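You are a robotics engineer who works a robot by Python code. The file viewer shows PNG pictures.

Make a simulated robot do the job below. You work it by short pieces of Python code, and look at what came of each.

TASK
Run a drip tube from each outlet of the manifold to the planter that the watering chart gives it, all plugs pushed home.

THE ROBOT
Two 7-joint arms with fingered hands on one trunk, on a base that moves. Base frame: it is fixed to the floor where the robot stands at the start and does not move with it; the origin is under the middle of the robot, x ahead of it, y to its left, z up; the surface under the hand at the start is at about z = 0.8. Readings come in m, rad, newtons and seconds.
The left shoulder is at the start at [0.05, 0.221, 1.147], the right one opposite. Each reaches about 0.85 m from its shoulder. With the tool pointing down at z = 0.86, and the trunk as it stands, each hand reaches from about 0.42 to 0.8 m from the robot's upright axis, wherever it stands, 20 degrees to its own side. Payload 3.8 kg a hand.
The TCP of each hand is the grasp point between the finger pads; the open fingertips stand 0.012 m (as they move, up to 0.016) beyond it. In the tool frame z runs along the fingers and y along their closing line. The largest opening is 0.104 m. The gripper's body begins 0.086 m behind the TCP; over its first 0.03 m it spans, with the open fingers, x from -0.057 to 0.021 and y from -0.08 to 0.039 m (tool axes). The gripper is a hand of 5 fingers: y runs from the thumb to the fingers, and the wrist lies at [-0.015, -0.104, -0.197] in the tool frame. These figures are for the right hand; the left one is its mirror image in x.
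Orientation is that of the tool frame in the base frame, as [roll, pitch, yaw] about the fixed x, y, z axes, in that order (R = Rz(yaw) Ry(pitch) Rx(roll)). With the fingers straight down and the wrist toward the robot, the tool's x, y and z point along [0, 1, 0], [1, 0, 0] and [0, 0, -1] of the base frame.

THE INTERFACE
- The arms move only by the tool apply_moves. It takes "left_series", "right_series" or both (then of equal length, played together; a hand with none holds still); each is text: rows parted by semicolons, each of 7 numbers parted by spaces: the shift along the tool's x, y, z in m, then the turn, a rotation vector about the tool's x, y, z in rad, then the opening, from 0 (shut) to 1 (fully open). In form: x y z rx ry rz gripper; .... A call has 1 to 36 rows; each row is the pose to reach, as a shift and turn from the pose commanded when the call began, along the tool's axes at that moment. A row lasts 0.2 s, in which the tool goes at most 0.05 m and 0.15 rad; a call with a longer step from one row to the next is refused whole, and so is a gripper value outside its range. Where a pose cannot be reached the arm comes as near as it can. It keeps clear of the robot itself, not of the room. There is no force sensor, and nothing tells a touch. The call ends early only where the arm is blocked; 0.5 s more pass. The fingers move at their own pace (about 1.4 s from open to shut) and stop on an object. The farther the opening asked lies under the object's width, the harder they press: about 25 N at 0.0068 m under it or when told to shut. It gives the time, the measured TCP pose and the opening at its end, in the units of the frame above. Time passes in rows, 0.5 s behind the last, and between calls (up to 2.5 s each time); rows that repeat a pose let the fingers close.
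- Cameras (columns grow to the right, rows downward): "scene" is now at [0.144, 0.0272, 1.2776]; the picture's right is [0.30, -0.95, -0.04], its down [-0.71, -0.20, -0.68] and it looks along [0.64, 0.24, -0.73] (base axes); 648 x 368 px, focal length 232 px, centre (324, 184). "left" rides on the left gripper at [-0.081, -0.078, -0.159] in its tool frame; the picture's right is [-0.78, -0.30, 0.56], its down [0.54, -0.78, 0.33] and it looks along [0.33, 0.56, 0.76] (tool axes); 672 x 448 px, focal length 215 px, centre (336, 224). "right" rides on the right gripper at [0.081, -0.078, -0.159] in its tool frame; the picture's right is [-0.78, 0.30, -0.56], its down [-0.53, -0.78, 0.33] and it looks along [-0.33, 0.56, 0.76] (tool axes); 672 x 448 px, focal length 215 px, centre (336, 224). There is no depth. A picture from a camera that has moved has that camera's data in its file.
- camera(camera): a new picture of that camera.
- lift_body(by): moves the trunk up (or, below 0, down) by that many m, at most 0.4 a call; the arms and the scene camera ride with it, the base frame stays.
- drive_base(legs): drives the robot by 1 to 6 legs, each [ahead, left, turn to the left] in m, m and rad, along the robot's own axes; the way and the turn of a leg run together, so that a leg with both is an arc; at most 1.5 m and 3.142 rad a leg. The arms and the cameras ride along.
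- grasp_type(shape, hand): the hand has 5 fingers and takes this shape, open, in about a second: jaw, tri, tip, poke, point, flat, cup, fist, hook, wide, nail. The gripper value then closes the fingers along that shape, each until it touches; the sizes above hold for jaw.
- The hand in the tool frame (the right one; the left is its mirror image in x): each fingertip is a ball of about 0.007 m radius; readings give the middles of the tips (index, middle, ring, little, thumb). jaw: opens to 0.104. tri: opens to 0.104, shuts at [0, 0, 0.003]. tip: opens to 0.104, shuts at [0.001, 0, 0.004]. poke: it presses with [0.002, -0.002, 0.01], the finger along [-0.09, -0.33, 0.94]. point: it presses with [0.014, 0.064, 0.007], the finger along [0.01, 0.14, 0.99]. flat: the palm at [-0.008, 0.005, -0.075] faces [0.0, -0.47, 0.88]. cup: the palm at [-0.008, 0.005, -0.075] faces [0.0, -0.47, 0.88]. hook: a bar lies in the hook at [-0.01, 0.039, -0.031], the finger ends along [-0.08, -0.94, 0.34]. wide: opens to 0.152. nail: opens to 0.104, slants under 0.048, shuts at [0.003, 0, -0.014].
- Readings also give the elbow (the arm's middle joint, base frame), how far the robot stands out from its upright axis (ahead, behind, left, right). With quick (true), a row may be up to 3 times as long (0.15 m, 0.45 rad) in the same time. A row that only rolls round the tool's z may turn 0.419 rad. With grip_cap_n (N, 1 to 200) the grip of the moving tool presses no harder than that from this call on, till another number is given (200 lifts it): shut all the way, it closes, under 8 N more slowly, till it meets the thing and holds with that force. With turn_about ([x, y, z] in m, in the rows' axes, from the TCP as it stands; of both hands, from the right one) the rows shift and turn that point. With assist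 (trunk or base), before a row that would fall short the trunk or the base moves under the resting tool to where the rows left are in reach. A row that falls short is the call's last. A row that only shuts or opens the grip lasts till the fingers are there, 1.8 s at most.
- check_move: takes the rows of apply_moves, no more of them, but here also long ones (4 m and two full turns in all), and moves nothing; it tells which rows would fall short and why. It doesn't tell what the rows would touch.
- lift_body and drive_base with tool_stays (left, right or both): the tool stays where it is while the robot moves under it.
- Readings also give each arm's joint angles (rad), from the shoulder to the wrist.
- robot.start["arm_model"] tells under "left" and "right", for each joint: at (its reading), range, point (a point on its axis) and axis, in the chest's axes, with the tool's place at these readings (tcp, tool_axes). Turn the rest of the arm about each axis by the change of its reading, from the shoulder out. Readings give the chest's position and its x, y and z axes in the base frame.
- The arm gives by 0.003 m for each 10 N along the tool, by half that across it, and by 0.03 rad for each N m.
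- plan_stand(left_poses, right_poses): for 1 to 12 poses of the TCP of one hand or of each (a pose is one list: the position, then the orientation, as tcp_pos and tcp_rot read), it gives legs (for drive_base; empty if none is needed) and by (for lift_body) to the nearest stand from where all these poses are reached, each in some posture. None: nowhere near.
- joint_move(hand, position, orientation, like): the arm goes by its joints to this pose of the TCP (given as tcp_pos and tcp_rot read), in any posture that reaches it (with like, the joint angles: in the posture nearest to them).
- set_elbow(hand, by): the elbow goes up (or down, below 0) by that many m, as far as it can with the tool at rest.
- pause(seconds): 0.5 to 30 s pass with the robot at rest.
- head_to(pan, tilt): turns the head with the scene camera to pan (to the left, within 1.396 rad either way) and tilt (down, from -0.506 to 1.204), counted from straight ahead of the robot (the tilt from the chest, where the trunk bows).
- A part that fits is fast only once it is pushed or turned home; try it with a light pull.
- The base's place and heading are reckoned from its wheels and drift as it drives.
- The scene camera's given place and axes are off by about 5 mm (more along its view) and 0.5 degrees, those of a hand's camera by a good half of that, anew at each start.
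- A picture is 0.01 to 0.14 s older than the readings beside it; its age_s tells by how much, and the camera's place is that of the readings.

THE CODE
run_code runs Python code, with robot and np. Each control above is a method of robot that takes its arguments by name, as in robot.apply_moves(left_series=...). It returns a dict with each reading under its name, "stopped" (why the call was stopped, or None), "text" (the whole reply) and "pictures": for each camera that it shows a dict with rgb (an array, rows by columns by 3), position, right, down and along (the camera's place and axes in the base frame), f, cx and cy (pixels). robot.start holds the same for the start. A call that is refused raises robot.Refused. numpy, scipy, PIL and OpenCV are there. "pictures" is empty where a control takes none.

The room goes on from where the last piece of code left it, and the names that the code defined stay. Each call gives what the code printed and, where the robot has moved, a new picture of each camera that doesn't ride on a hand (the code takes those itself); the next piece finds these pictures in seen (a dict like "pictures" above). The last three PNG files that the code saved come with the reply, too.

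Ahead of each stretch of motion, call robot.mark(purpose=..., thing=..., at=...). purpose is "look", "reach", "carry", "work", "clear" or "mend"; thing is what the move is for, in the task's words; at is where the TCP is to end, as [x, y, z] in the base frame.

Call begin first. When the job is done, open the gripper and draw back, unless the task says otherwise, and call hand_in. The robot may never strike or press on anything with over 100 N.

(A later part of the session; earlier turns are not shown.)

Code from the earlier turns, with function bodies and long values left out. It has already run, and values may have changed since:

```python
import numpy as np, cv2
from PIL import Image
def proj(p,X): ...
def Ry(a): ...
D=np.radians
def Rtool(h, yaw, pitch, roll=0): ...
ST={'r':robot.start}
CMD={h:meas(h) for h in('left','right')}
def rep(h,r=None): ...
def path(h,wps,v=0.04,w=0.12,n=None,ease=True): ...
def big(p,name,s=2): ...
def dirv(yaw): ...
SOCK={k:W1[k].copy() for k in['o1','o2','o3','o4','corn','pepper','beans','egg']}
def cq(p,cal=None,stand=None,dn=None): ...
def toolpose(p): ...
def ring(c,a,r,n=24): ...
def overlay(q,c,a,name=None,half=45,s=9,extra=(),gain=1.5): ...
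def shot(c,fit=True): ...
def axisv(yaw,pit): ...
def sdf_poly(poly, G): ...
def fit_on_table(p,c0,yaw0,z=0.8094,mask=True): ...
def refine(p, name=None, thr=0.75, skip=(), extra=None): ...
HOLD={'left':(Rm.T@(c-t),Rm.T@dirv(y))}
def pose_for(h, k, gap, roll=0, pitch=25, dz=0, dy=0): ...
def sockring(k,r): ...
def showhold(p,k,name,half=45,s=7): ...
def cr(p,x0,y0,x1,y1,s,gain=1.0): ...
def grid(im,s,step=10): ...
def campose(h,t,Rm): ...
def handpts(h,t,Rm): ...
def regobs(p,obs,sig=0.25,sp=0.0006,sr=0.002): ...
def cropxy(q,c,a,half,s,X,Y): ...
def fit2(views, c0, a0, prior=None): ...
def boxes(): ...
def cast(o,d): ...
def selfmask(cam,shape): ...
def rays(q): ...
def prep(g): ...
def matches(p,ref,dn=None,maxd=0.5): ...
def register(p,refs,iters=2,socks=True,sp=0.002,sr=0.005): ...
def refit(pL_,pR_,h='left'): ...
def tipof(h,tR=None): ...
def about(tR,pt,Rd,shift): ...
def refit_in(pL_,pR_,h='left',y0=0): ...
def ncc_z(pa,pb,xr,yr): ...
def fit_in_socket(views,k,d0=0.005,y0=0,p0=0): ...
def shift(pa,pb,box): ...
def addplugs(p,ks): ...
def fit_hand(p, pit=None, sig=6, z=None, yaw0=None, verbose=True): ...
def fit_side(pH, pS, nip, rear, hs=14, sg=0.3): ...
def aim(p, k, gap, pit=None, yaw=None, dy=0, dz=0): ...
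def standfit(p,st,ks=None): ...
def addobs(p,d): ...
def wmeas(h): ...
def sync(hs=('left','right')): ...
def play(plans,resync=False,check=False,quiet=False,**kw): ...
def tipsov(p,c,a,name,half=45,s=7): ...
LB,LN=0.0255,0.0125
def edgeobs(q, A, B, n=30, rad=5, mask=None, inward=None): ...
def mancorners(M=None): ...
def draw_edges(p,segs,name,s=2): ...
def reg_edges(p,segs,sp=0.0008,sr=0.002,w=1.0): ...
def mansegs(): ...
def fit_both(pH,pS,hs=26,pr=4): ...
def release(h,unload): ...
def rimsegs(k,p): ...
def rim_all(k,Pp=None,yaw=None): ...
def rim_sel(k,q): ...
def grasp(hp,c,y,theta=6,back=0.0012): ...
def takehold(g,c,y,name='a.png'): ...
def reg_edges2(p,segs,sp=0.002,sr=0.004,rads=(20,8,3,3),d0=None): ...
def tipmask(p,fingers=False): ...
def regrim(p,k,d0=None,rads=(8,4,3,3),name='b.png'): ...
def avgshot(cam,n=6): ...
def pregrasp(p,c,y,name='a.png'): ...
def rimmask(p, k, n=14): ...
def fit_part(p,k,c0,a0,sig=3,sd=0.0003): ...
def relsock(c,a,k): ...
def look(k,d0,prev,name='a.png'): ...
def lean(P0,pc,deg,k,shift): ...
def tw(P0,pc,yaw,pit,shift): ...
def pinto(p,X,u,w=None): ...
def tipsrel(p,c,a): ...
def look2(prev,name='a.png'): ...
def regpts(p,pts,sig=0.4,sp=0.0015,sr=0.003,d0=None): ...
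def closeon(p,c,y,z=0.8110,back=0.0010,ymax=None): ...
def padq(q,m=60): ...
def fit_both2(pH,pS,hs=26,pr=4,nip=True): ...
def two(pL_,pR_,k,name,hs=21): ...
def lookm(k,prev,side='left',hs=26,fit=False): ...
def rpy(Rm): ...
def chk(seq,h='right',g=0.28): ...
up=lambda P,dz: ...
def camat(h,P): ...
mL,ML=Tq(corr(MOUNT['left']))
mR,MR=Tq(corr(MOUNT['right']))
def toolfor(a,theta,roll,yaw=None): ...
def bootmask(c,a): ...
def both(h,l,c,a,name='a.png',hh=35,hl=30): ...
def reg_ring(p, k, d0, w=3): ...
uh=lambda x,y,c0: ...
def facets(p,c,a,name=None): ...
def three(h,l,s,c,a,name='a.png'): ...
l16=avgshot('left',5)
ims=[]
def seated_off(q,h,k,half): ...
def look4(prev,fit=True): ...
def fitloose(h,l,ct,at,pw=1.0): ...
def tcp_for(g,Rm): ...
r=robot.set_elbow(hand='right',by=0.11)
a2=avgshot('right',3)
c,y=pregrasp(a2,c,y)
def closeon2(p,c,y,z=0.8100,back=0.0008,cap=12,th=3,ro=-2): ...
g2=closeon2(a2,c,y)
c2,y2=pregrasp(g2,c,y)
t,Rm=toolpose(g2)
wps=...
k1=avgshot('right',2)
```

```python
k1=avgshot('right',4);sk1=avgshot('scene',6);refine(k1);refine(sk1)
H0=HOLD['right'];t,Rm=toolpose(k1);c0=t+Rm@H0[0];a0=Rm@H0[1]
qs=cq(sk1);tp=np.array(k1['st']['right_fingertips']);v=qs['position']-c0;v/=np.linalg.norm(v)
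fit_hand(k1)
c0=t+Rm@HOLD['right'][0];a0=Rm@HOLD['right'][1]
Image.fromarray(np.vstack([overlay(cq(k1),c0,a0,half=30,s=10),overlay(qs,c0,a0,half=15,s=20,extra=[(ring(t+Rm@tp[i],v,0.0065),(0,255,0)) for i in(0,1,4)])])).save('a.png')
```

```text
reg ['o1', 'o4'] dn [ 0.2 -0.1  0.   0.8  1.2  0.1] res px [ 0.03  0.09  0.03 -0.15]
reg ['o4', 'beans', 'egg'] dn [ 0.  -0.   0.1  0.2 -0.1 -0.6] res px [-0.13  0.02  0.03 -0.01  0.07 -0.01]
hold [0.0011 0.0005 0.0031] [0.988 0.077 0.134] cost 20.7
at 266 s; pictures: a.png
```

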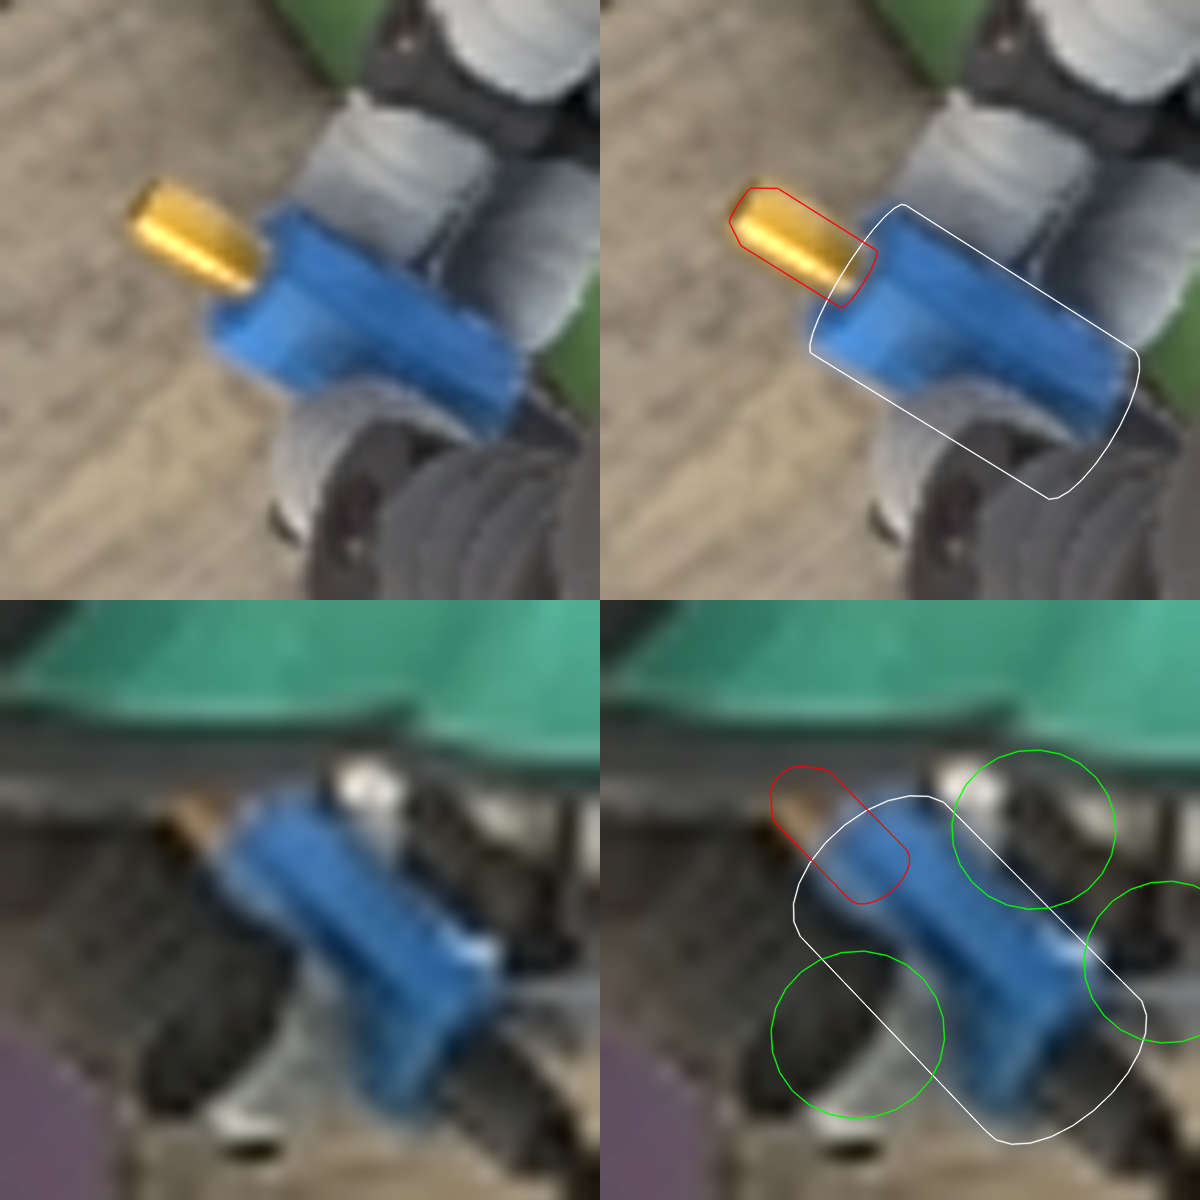

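```python
HOLD['right']=H0;fit_hand(k1,pit=np.degrees(np.arcsin((Rm@H0[1])[2])),sig=0.7)
wps=[(np.array([0.60,0.36,1.0]),Rtool('right',8,8,2),0),(np.array([0.695,0.30,0.95]),Rtool('right',-3,5,0),0)]
play({'right':path('right',wps,v=0.025,w=0.11)},check=True)
k2=avgshot('right',2);k2=avgshot('right',2);s_=avgshot('scene',2);big(s_,'a.png')
Image.fromarray(np.hstack([cr(a_,295,225,365,290,9,1.4) for a_ in (k1,k2)])).save('c.png')
```

```text
hold [0.001  0.0005 0.0031] [0.998 0.036 0.052] cost 21.5
right 11 rows; err mm [ 1.4 -1.9 -3.7] deg [0.56 0.16 0.16]
right t 268.4 stopped None pos [0.6995 0.3033 0.9463] gap 0.0159 elbow [0.4457, 0.1835, 1.2216] q [2.039, 0.23, -2.089, 1.241, -1.546, 1.758, -0.6]
   tips [[0.0089, 0.013, 0.0028], [-0.0095, 0.0121, 0.0036], [-0.0249, -0.0037, -0.0655], [-0.038, -0.0056, -0.0699], [0.0011, -0.0121, 0.0022]] chest [0.1248, 0.4429, 1.1506] base [0.1126, 0.4406, 0.006]
at 268 s; pictures: scene, a.png, c.png
```

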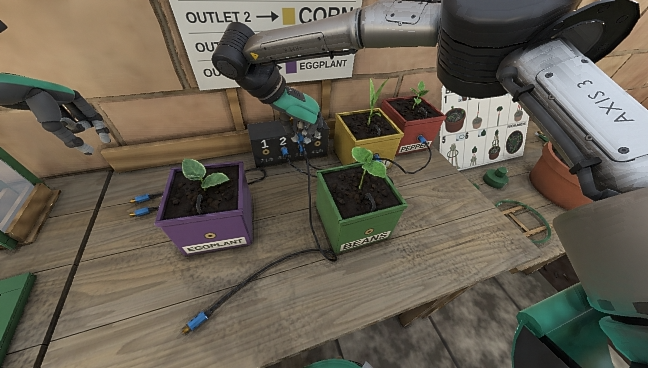

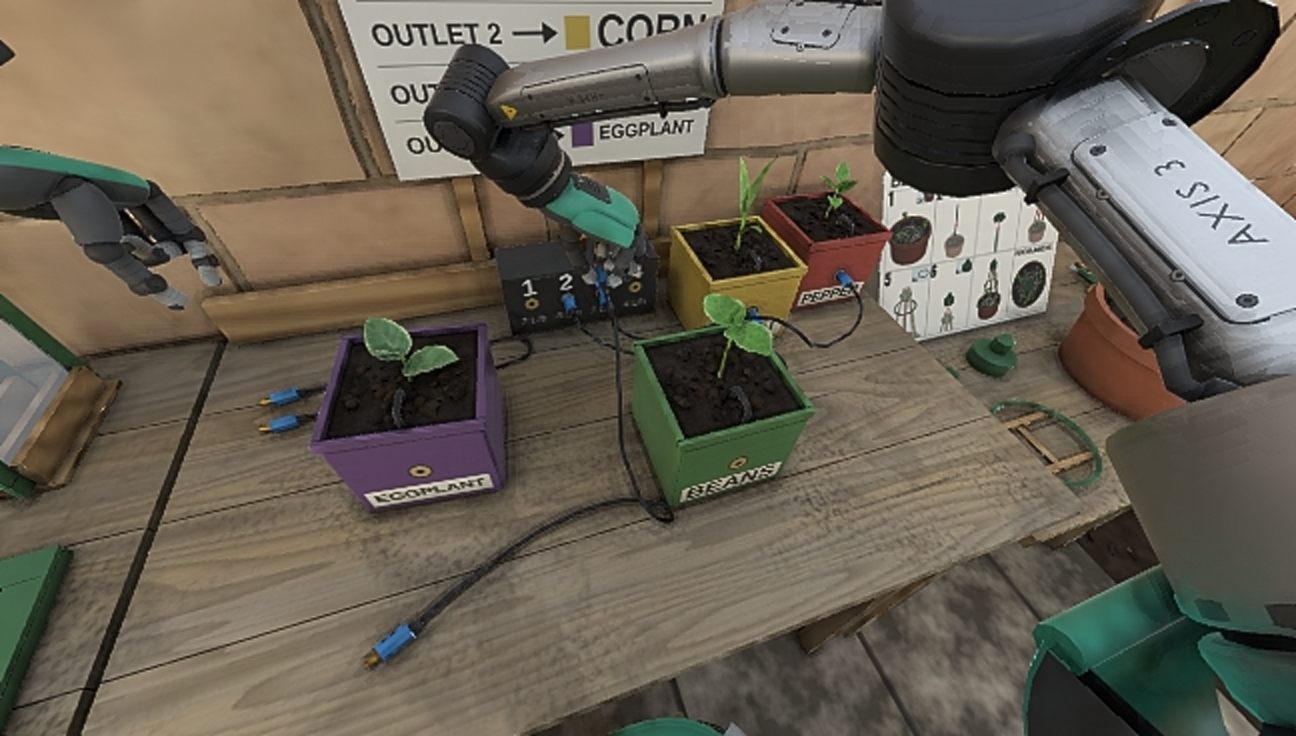

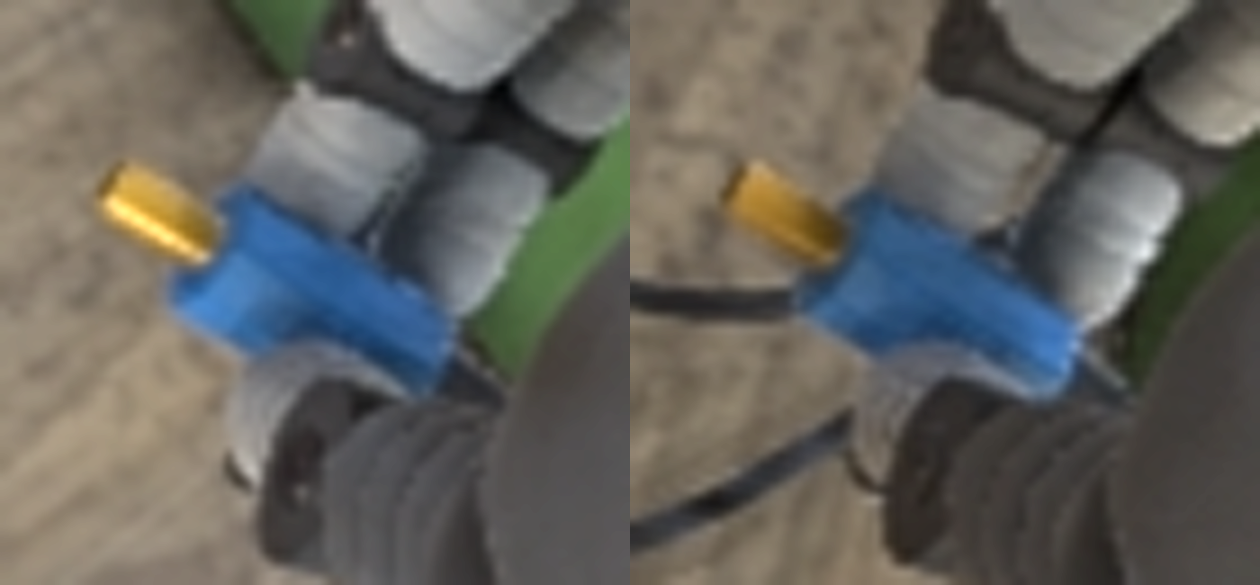

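```python
import inspect
s=shot('scene');h=avgshot('right',3);l=avgshot('left',3)
Image.fromarray(cv2.resize(s['rgb'],None,fx=2,fy=2,interpolation=cv2.INTER_CUBIC)).save('a.png')
Image.fromarray(cv2.resize(h['rgb'],None,fx=2,fy=2,interpolation=cv2.INTER_CUBIC)).save('b.png')
Image.fromarray(cv2.resize(l['rgb'],None,fx=2,fy=2,interpolation=cv2.INTER_CUBIC)).save('c.png')
```

```text
at 268 s; pictures: a.png, b.png, c.png
```

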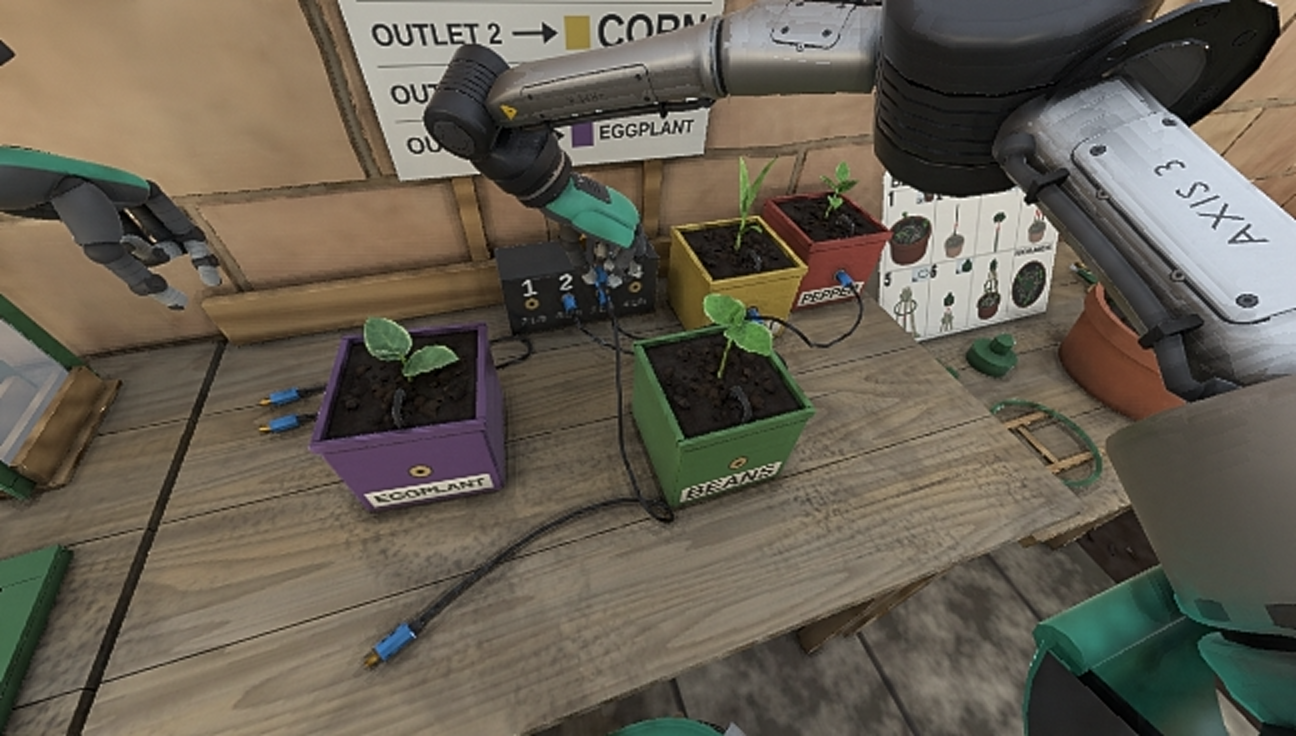

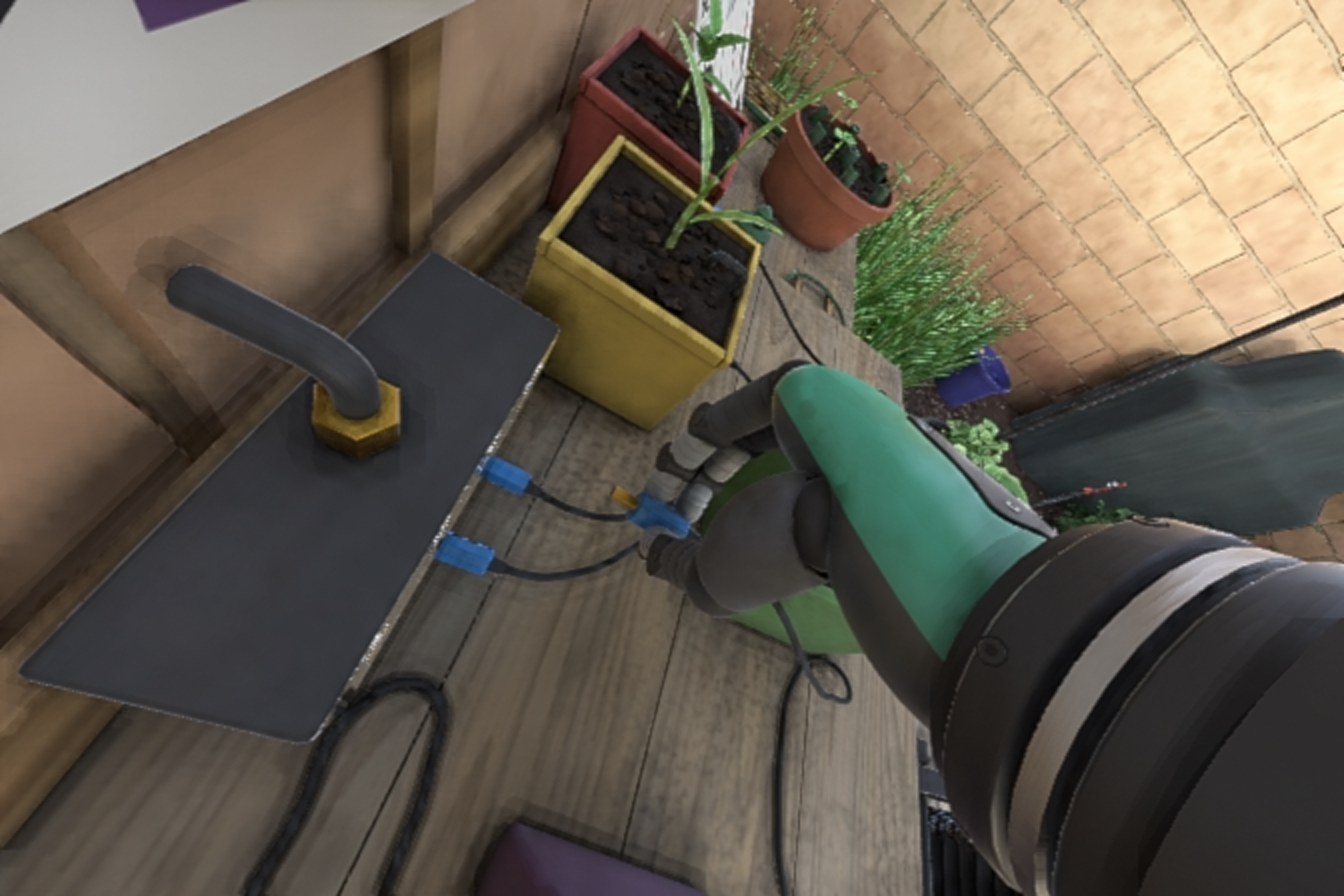

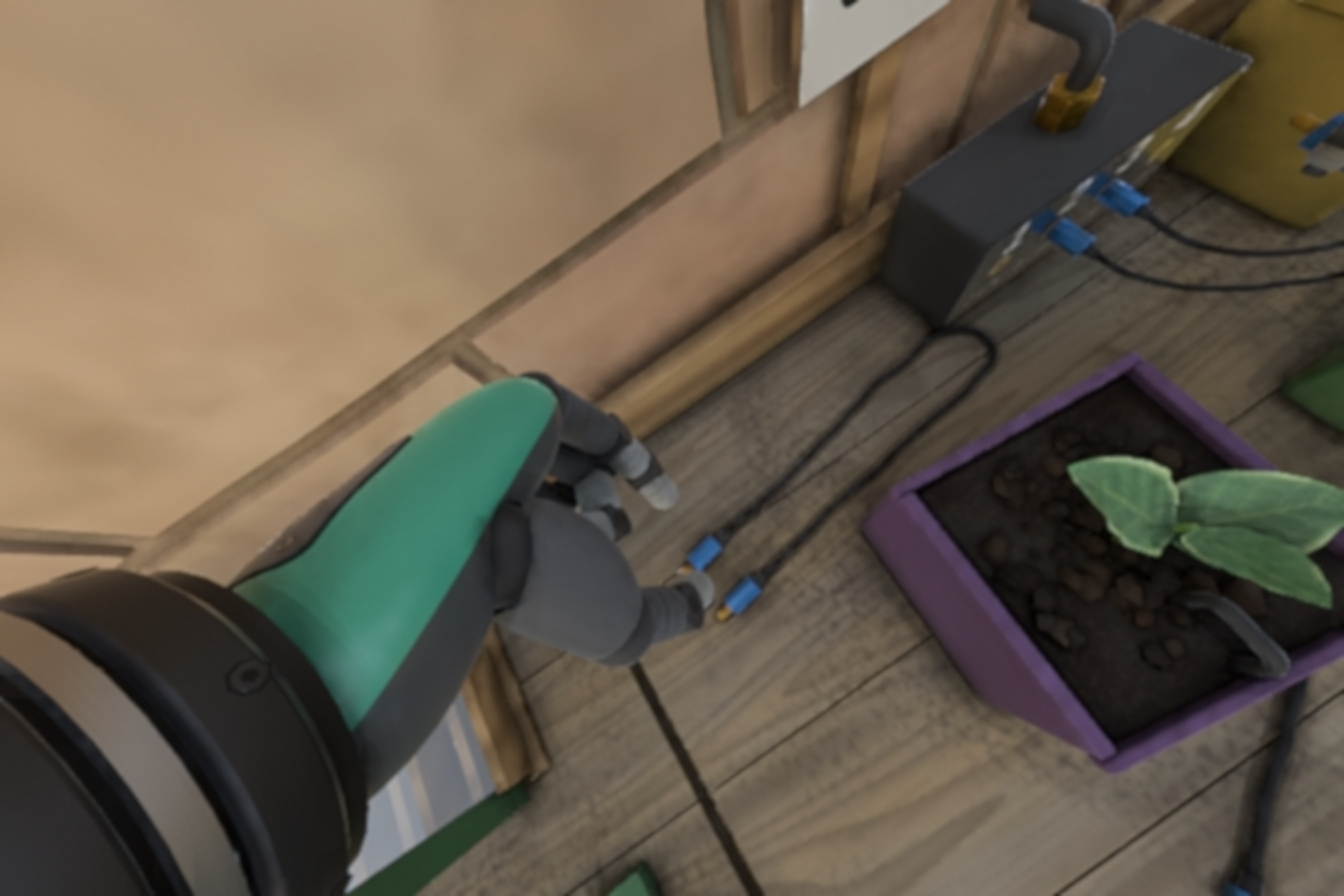

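```python
print(h['st']['right_finger_gap'],h['st']['right_fingertips'],h['st']['right_elbow'])
for ro in (0,3,5):
    T=pose_for('right','o4',0.012,roll=ro,pitch=4)
    print(ro,T[0].round(4),'cam',(T[0]+T[1]@mR).round(3))
    T2=pose_for('right','o4',-0.016,roll=ro,pitch=4);print('  end cam',(T2[0]+T2[1]@mR).round(3))
    print(chk([(np.array([0.72,0.243,0.90]),T[1]),T,T2],g=0))
print(LN,LB)
Image.fromarray(np.hstack([cr(a,295,228,360,288,10,1.6) for a in (k2,h)])).save('c.png')
```

```text
0.0159 [[0.0089, 0.013, 0.0028], [-0.0095, 0.0121, 0.0036], [-0.0249, -0.0037, -0.0655], [-0.038, -0.0056, -0.0699], [0.0011, -0.0121, 0.0022]] [0.4457, 0.1835, 1.2216]
0 [0.7396 0.2273 0.8582] cam [0.809 0.31  1.021]
  end cam [0.837 0.31  1.021]
every row is in reach
right fingertips at the last pose, as now bent (base frame): [[0.78, 0.219, 0.852], [0.762, 0.219, 0.851], [0.743, 0.234, 0.92], [0.73, 0.236, 0.923], [0.772, 0.244, 0.853]]
3 [0.7396 0.2271 0.8583] cam [0.809 0.302 1.025]
  end cam [0.837 0.302 1.025]
every row is in reach
right fingertips at the last pose, as now bent (base frame): [[0.78, 0.219, 0.852], [0.762, 0.219, 0.851], [0.743, 0.231, 0.92], [0.73, 0.232, 0.923], [0.772, 0.243, 0.854]]
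5 [0.7396 0.227  0.8583] cam [0.809 0.296 1.027]
  end cam [0.837 0.296 1.027]
every row is in reach
right fingertips at the last pose, as now bent (base frame): [[0.78, 0.219, 0.851], [0.762, 0.219, 0.85], [0.743, 0.228, 0.92], [0.73, 0.23, 0.923], [0.772, 0.243, 0.854]]
0.0125 0.0255
at 268 s; pictures: scene, c.png
```

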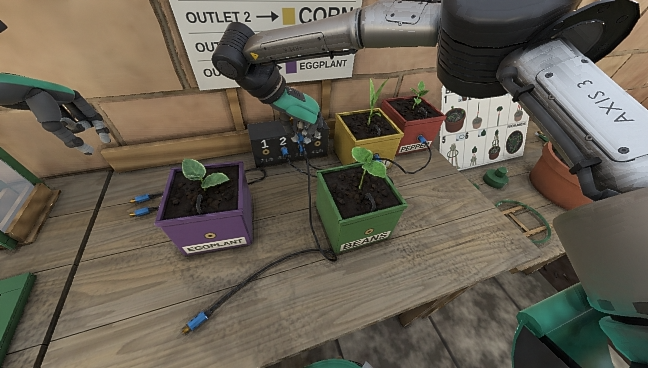

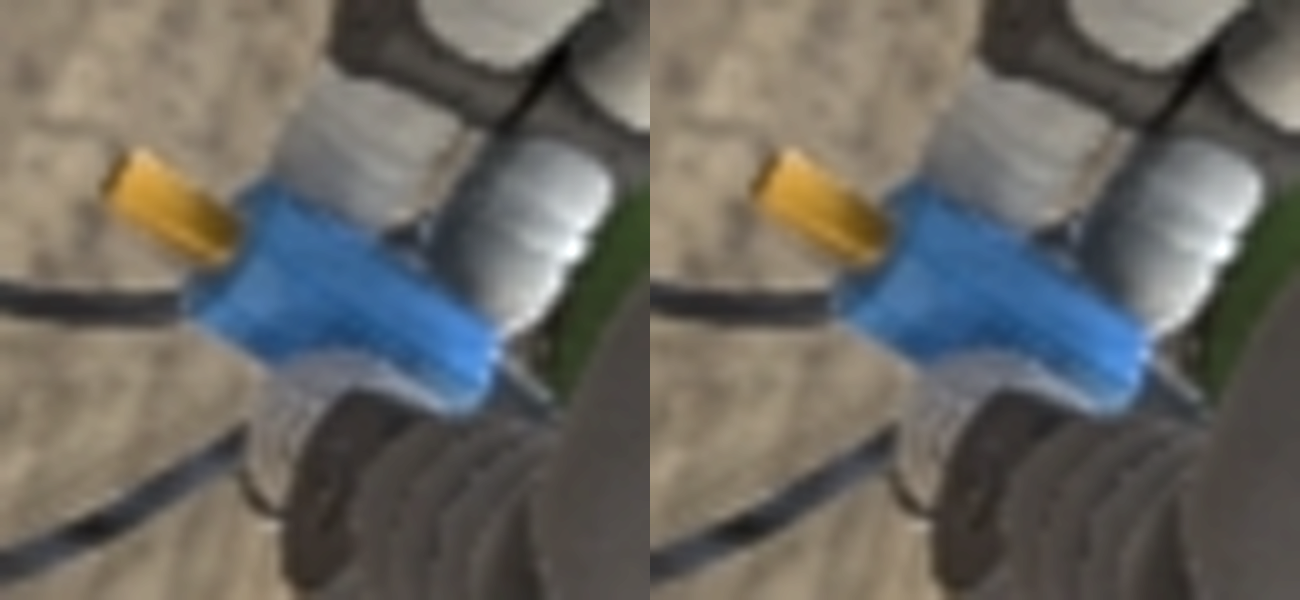

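```python
s=avgshot('scene',4);q=cq(s);t,Rm=CMD['right'];cp=t+Rm@mR;uv=proj(q,cp);print(cp,uv)
im=cv2.resize(s['rgb'].astype('u1'),None,fx=6,fy=6,interpolation=cv2.INTER_CUBIC);cv2.circle(im,tuple((uv*6).astype(int)),6,(255,0,0),2)
t2,R2=CMD['left'];cl=t2+R2@mL;uv2=proj(q,cl);print(cl,uv2);cv2.circle(im,tuple((uv2*6).astype(int)),6,(255,0,0),2)
Image.fromarray(im[0:1000,900:2400]).save('a.png')
```

```text
[0.76551502 0.37702528 1.11492538] [249.4586962   49.69315177]
[0.68 0.66 1.17] [ 3.78438475 34.98403477]
at 268 s; pictures: a.png
```

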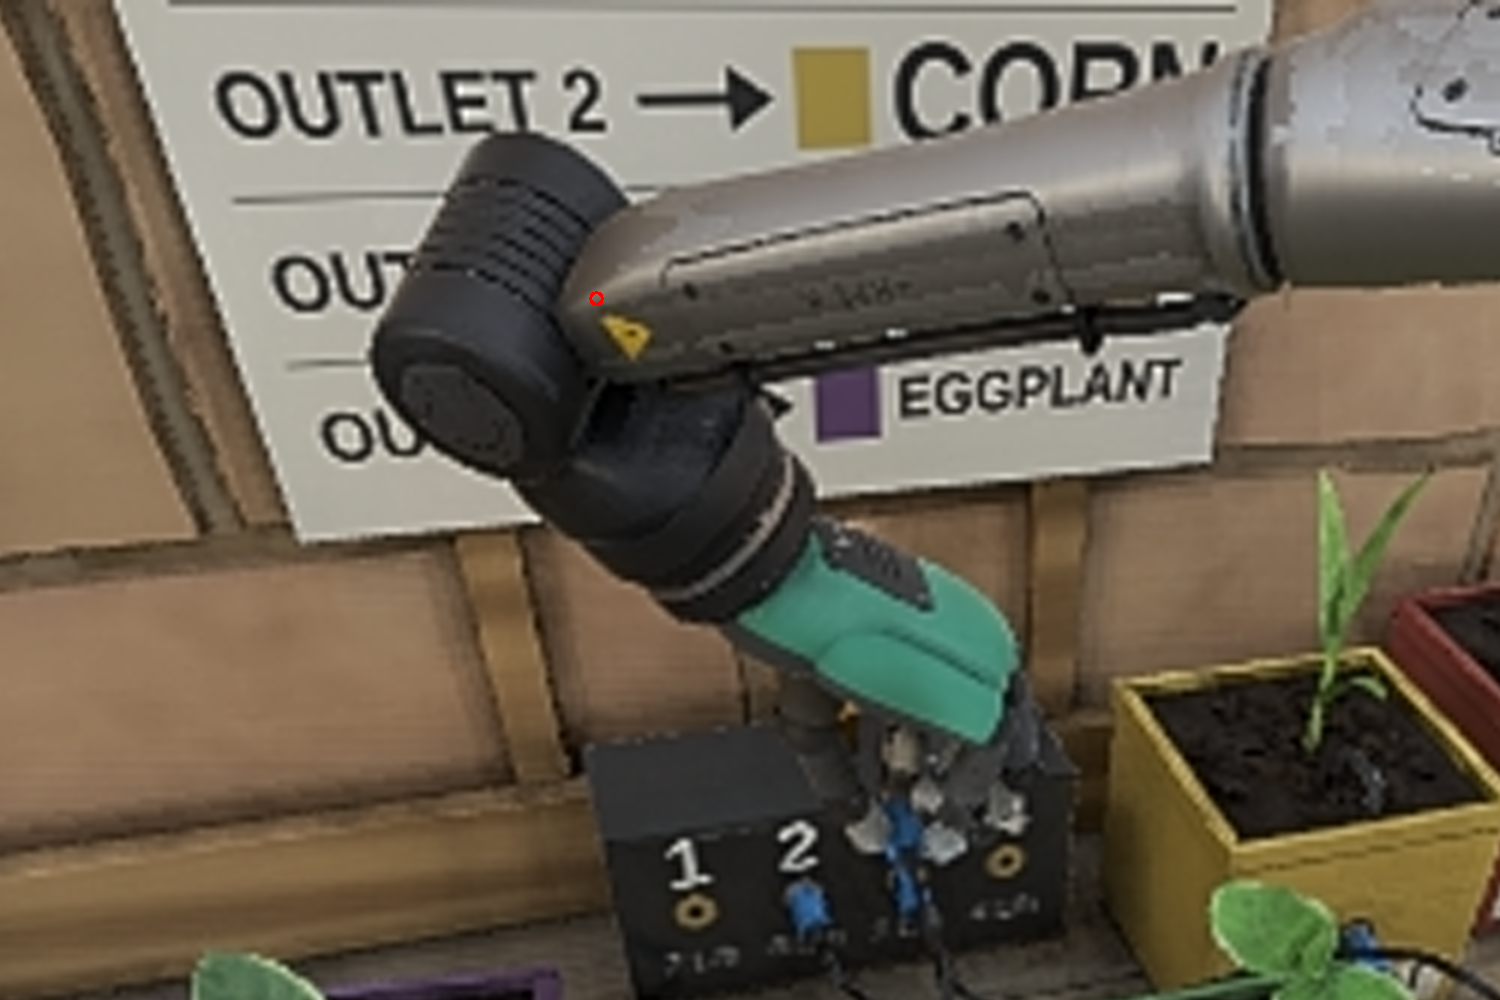

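```python
L=[]
for n,v in list(globals().items()):
    if isinstance(v,dict) and v.get('cam')=='right' and 'st' in v:
        try:
            t,Rm=toolpose(v)
            if t[0]>0.72 and 0.2<t[1]<0.4:
                L.append((v['st']['t'],n,t.round(4),round(np.degrees(np.arcsin(Rm[2,0])),1),v['st']['right_finger_gap'],v['st']['right_fingertips'][0],(t+Rm@mR).round(3)))
        except Exception as e: pass
for x in sorted(L,key=lambda x:x[0]):print(x)
```

```text
(80.5, 'n1', array([0.733 , 0.3228, 0.8593]), np.float64(4.2), 0.01, [0.0077, 0.0118, 0.0045], array([0.802, 0.338, 1.041]))
(80.5, 'n1b', array([0.7329, 0.3227, 0.8593]), np.float64(4.3), 0.01, [0.0077, 0.0118, 0.0045], array([0.802, 0.338, 1.041]))
(81.8, 'n2', array([0.7504, 0.3264, 0.8588]), np.float64(5.8), 0.01, [0.0077, 0.0118, 0.0045], array([0.814, 0.344, 1.043]))
(82.8, 'n3', array([0.7557, 0.3261, 0.8592]), np.float64(5.8), 0.01, [0.0077, 0.0118, 0.0045], array([0.819, 0.343, 1.043]))
(84.0, 'n4', array([0.7643, 0.3254, 0.8598]), np.float64(5.6), 0.01, [0.0071, 0.011, 0.0036], array([0.828, 0.343, 1.043]))
(84.9, 'n5', array([0.7626, 0.3259, 0.8596]), np.float64(6.3), 0.0099, [0.0081, 0.012, 0.0038], array([0.824, 0.343, 1.044]))
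(166.1, 'o2_', array([0.7462, 0.2774, 0.8576]), np.float64(9.8), 0.0139, [0.0092, 0.0137, 0.0027], array([0.797, 0.295, 1.045]))
(166.7, 'o3_', array([0.7502, 0.2759, 0.8602]), np.float64(9.8), 0.0139, [0.0092, 0.0137, 0.0027], array([0.801, 0.293, 1.048]))
(167.7, 'o4_', array([0.7547, 0.2765, 0.8605]), np.float64(9.8), 0.0135, [0.0092, 0.0137, 0.0027], array([0.806, 0.294, 1.048]))
(169.0, 'o5_', array([0.7635, 0.2763, 0.8606]), np.float64(9.6), 0.0135, [0.0089, 0.0115, 0.0032], array([0.815, 0.294, 1.048]))
(169.5, 'o6_', array([0.7644, 0.2764, 0.8607]), np.float64(9.5), 0.0135, [0.0081, 0.0125, 0.0033], array([0.816, 0.294, 1.048]))
(170.2, 'o7_', array([0.7628, 0.2766, 0.8606]), np.float64(9.9), 0.013, [0.009, 0.0117, 0.0029], array([0.813, 0.294, 1.048]))
(185.3, 'h2', array([0.7305, 0.2285, 0.863 ]), np.float64(7.9), 0.0001, [0.0085, 0.0055, 0.0049], array([0.774, 0.326, 1.026]))
(188.3, 'h3', array([0.723 , 0.242 , 0.8373]), np.float64(-1.1), 0.0247, [0.0095, 0.0199, 0.0039], array([0.82 , 0.259, 1.006]))
(189.6, 'h4', array([0.7211, 0.2419, 0.84  ]), np.float64(-1.1), 0.0103, [0.0088, 0.011, 0.0039], array([0.818, 0.258, 1.009]))
(192.9, 'h5', array([0.7379, 0.224 , 0.8544]), np.float64(30.0), 0.0065, [0.0095, 0.0096, 0.0043], array([0.726, 0.306, 1.031]))
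(192.9, 'h6', array([0.7366, 0.2247, 0.856 ]), np.float64(30.0), 0.0065, [0.0095, 0.0096, 0.0043], array([0.725, 0.307, 1.033]))
(205.5, 'h9', array([0.7241, 0.2455, 0.8383]), np.float64(0.6), 0.0253, [0.0014, 0.0194, 0.0043], array([0.823, 0.267, 1.005]))
(207.0, 'h10', array([0.7246, 0.2463, 0.8376]), np.float64(0.6), 0.0089, [0.0018, 0.0053, 0.0022], array([0.823, 0.267, 1.005]))
(213.5, 'h12', array([0.7203, 0.2428, 0.8328]), np.float64(-1.2), 0.0259, [0.0084, 0.0193, 0.0036], array([0.825, 0.266, 0.996]))
(215.0, 'h13', array([0.7212, 0.2434, 0.8305]), np.float64(-1.3), 0.0091, [0.008, 0.0124, 0.004], array([0.826, 0.266, 0.994]))
(223.2, 'h16', array([0.7395, 0.2254, 0.852 ]), np.float64(31.8), 0.0057, [0.0097, 0.0103, 0.0035], array([0.724, 0.306, 1.029]))
(223.2, 'h16b', array([0.7407, 0.2252, 0.8517]), np.float64(31.8), 0.0057, [0.0097, 0.0103, 0.0035], array([0.726, 0.306, 1.029]))
(223.2, 'h16c', array([0.7407, 0.2252, 0.8517]), np.float64(31.8), 0.0057, [0.0097, 0.0103, 0.0035], array([0.726, 0.306, 1.029]))
(224.5, 'h17', array([0.7463, 0.2285, 0.8489]), np.float64(27.3), 0.0057, [0.0097, 0.0103, 0.0035], array([0.75 , 0.31 , 1.026]))
(225.8, 'h18', array([0.7566, 0.2283, 0.8496]), np.float64(27.3), 0.003, [0.0078, 0.0077, 0.0031], array([0.76 , 0.309, 1.027]))
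(228.3, 'h19', array([0.749 , 0.2264, 0.8558]), np.float64(6.3), 0.0083, [0.0076, 0.0107, 0.0039], array([0.823, 0.297, 1.022]))
(229.8, 'h20', array([0.7452, 0.2297, 0.863 ]), np.float64(8.8), 0.0084, [0.0076, 0.0107, 0.0039], array([0.826, 0.283, 1.032]))
(230.8, 'h21', array([0.7426, 0.2303, 0.857 ]), np.float64(8.8), 0.0121, [0.0078, 0.0127, 0.0045], array([0.825, 0.281, 1.026]))
(233.1, 'h22', array([0.7416, 0.2283, 0.8525]), np.float64(3.6), 0.0053, [0.008, 0.0066, 0.0019], array([0.809, 0.297, 1.022]))
(235.4, 'h23', array([0.7228, 0.2409, 0.8302]), np.float64(-0.4), 0.0248, [0.0091, 0.0195, 0.0043], array([0.825, 0.265, 0.995]))
at 268 s; pictures: none, as the robot has not moved
```

```python
T=pose_for('right','o4',0.010,roll=4,pitch=4)
tip=T[0]+T[1]@(HOLD['right'][0]+HOLD['right'][1]*(LB/2+LN))
T=about(T,tip,Ry(-D(2.0)),np.zeros(3));print(T[0],np.degrees(np.arcsin(T[1][2,0])),T[0]+T[1]@mR)
robot.mark(purpose='carry',thing='drip tube plug to outlet 4',at=T[0].tolist())
play({'right':path('right',[(np.array([0.722,0.245,0.895]),T[1]),T],v=0.022)},check=True)
a1=avgshot('right',2);a1=avgshot('right',3);reg_edges2(a1,mansegs(),rads=(12,6,3,3),d0=np.zeros(6));draw_edges(a1,mansegs(),'b.png')
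la=avgshot('left',4);la['dn']=l16['dn'].copy();pp=[seated_off(cq(la),'left',k,16) for k in ('o2','o3')];print([x[2] for x in pp]);regpts(la,[(a_,b_) for a_,b_,c_ in pp],sig=0.3,d0=l16['dn'].copy())
two(a1,la,'o4','a.png',hs=30)
Image.fromarray(np.hstack([cr(a,295,228,360,288,10,1.6) for a in (h,a1)])).save('c.png');print(toolpose(a1)[0],CMD['right'][0])
```

```text
[0.74155227 0.22704033 0.85734022] 5.132079227283228 [0.80478    0.29863614 1.02758105]
right 8 rows; err mm [-0.5 -1.9 -3.5] deg [-0.03  0.15 -0.07]
right t 270.6 stopped None pos [0.7441 0.2303 0.8538] gap 0.0116 elbow [0.4497, 0.1527, 1.177] q [1.881, 0.319, -2.189, 1.112, -1.655, 1.475, -0.782]
   tips [[0.0089, 0.0126, 0.0041], [-0.0079, 0.0122, 0.0029], [-0.0249, -0.0037, -0.0655], [-0.038, -0.0056, -0.0699], [0.0012, -0.012, 0.003]] chest [0.1247, 0.443, 1.151] base [0.1126, 0.4406, 0.006]
12 edges 121 med 0.15 dn [-0.1  0.9  0.3  0.5 -3.   0.3]
6 edges 120 med 0.14 dn [-0.1  1.   0.4  1.  -3.1  0.1]
3 edges 120 med 0.15 dn [-0.1  0.9  0.4  0.9 -3.4  0. ]
3 edges 120 med 0.14 dn [-0.1  0.9  0.4  0.9 -3.4  0. ]
[array([0.45, 0.61]), array([-0.41, -0.5 ])]
dn [ 2.2  0.1  0.6  1.6 -5.8  2.4] [-0.63  0.07  0.57 -0.05]
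tip rel socket mm: along -10.5 left -0.9 up -4.1 yaw -0.0 pitch 2.2
[0.74107696 0.22615466 0.85318994] [0.74155227 0.22704033 0.85734022]
at 273 s; pictures: scene, b.png, a.png, c.png
```

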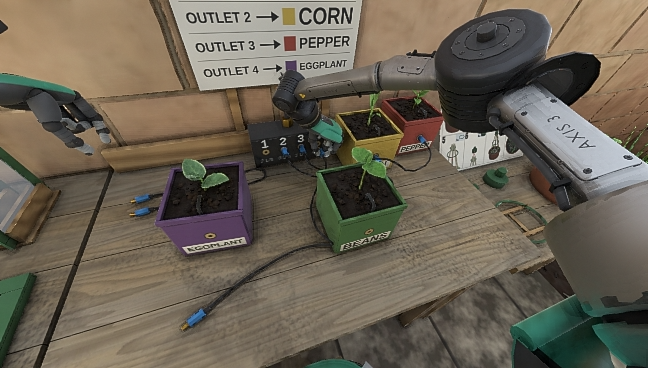

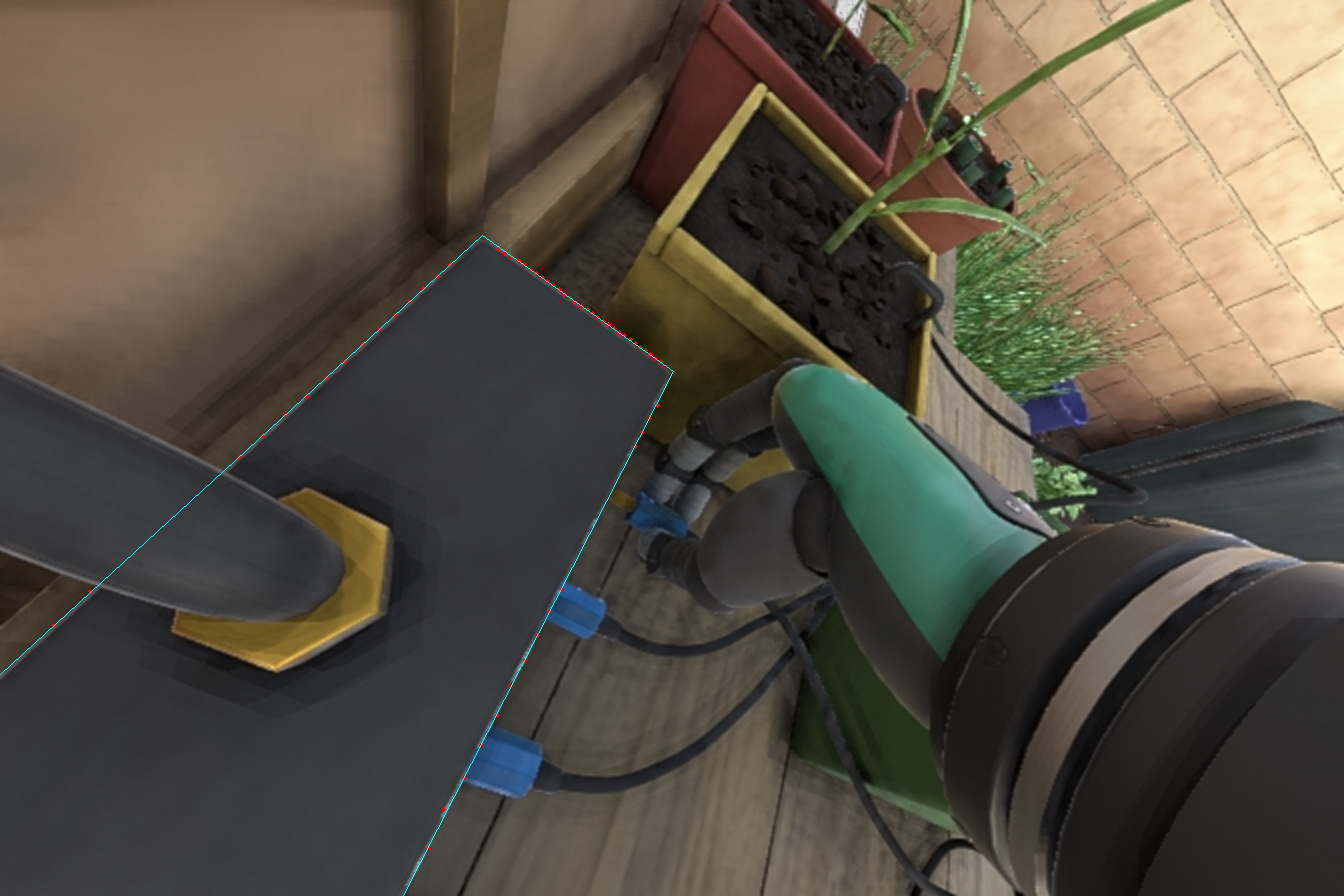

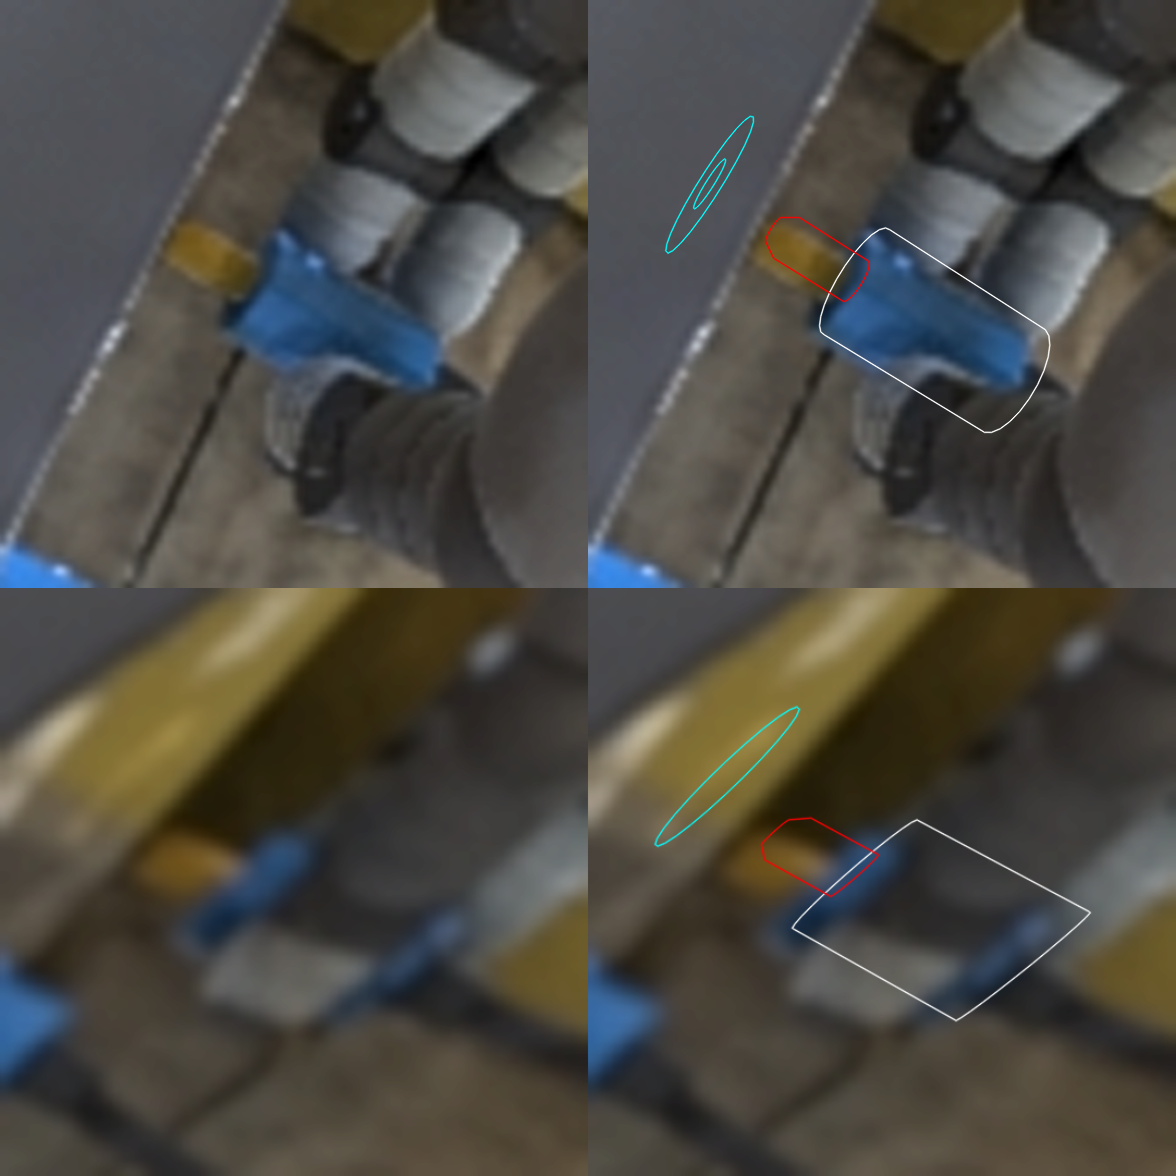

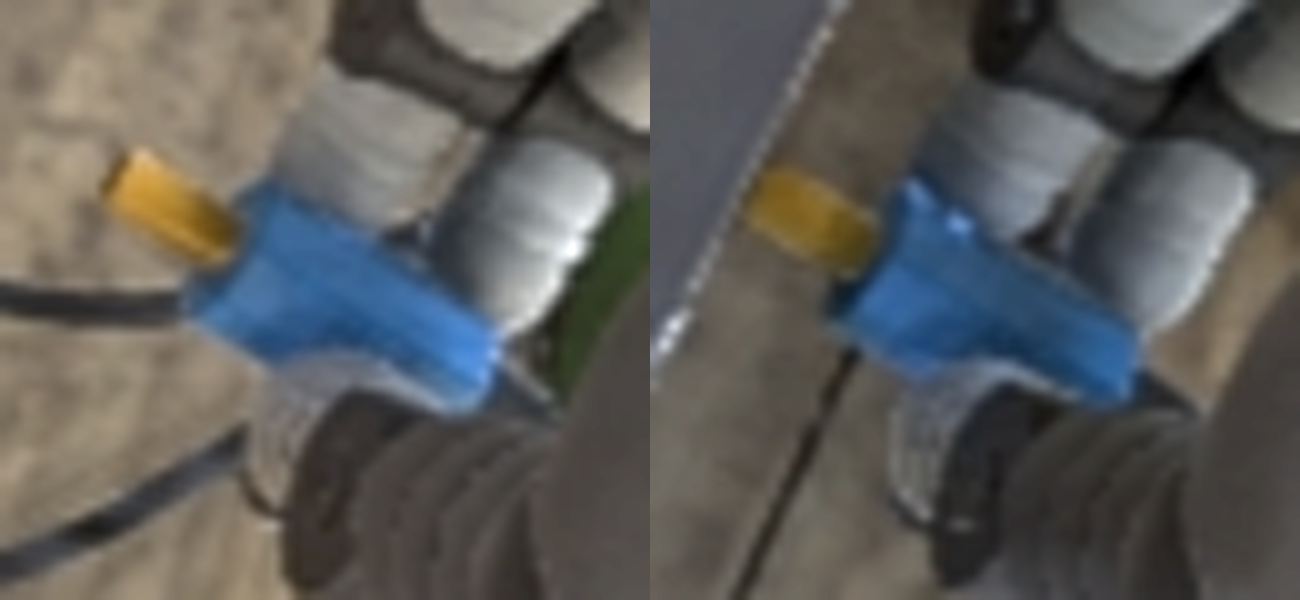

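```python
H0=HOLD['right']
a1=avgshot('right',4);reg_edges2(a1,mansegs(),rads=(8,4,3),d0=np.array([-0.1,0.9,0.4,0.9,-3.4,0])/1000)
print(a1['st']['right_finger_gap'],a1['st']['right_fingertips'],a1['st']['right_tcp_pos'],toolpose(a1)[0],toolpose({**a1,'dn':np.zeros(6)})[0])
la=avgshot('left',6);la['dn']=l16['dn'].copy();pp=[seated_off(cq(la),'left',k,16) for k in ('o2','o3')];regpts(la,[(a_,b_) for a_,b_,c_ in pp],sig=0.3,d0=l16['dn'].copy())
print([seated_off(cq(a1),'right',k,30)[2] for k in ('o2','o3')])
fit_both2(a1,la,hs=28,pr=4)
two(a1,la,'o4','a.png',hs=30)
ims=[overlay(cq(x),SOCK[k]-dirv(0)*LB/2,dirv(0),half=hf,s=200//hf,gain=1.6) for x,hf in ((a1,40),(la,25)) for k in ('o2','o3')]
Image.fromarray(np.vstack([np.hstack(ims[:2]),np.hstack(ims[2:])])).save('b.png')
```

```text
8 edges 120 med 0.16 dn [ 0.3  0.8  0.4  0.6 -5.  -1. ]
4 edges 120 med 0.15 dn [ 0.4  0.8  0.6  0.6 -6.6 -0.5]
3 edges 120 med 0.16 dn [ 0.4  0.8  0.5  0.6 -6.3 -0.5]
0.0116 [[0.0089, 0.0126, 0.0041], [-0.0079, 0.0122, 0.0029], [-0.0249, -0.0037, -0.0655], [-0.038, -0.0056, -0.0699], [0.0012, -0.012, 0.003]] [0.7441, 0.2303, 0.8538] [0.74142532 0.22612626 0.85259121] [0.74128898 0.22556221 0.85364621]
dn [ 2.2  0.1  0.6  1.6 -5.8  2.4] [-0.62  0.07  0.56 -0.05]
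Traceback (most recent call last):
  File "code232", line 5, in <module>
    print([seated_off(cq(a1),'right',k,30)[2] for k in ('o2','o3')])
           ~~~~~~~~~~^^^^^^^^^^^^^^^^^^^^^
  File "code198", line 8, in seated_off
    c=SOCK[k]-dirv(0)*LB/2;a=dirv(0);f=plugres(padq(q),h,bootmask(c,a)+[(SOCK[k]+a*s,0.008) for s in (0.006,0.012,0.018)],c,a,half=half,nipple=False)
                                       ~~~~~~~^^^^^^^^^^^^^^^^^^^^^^^^^^^^^^^^^^^^^^^^^^^^^^^^^^^^^^^^^^^^^^^^^^^^^^^^^^^^^^^^^^^^^^^^^^^^^^^^^^^^^^^
  File "code24", line 24, in plugres
    hn=np.percentile(br[near],95);lo=np.percentile(br[near&(bl<0)],30);Nn=np.clip((br-lo-0.15*(hn-lo))/(0.7*(hn-lo)),0,1)
                                     ~~~~~~~~~~~~~^^^^^^^^^^^^^^^^^^^^
IndexError: index -1 is out of bounds for axis 0 with size 0
at 276 s; pictures: none, as the robot has not moved
```

```python
reg_edges2(a1,mansegs(),rads=(4,3),d0=np.array([-0.1,0.9,0.4,0.9,-3.4,0])/1000,sp=0.0012,sr=0.0015)
fit_both2(a1,la,hs=28,pr=4)
two(a1,la,'o4','a.png',hs=30)
ims=[cv2.resize(overlay(padq(cq(x)),SOCK[k]-dirv(0)*LB/2,dirv(0),half=hf,s=200//hf,gain=1.6),(800,400)) for x,hf in ((a1,40),(la,25)) for k in ('o2','o3')]
Image.fromarray(np.vstack([np.hstack(ims[:2]),np.hstack(ims[2:])])).save('b.png')
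```

```text
4 edges 120 med 0.18 dn [-0.3  0.9 -0.   0.3 -0.9 -0.7]
3 edges 119 med 0.19 dn [-0.3  1.  -0.   0.3 -0.9 -0.7]
hold [ 0.0012 -0.0002  0.0046] [0.99  0.066 0.121] cost 136.5
tip rel socket mm: along -10.1 left -0.5 up -7.4 yaw -1.5 pitch -2.0
at 276 s; pictures: a.png, b.png
```

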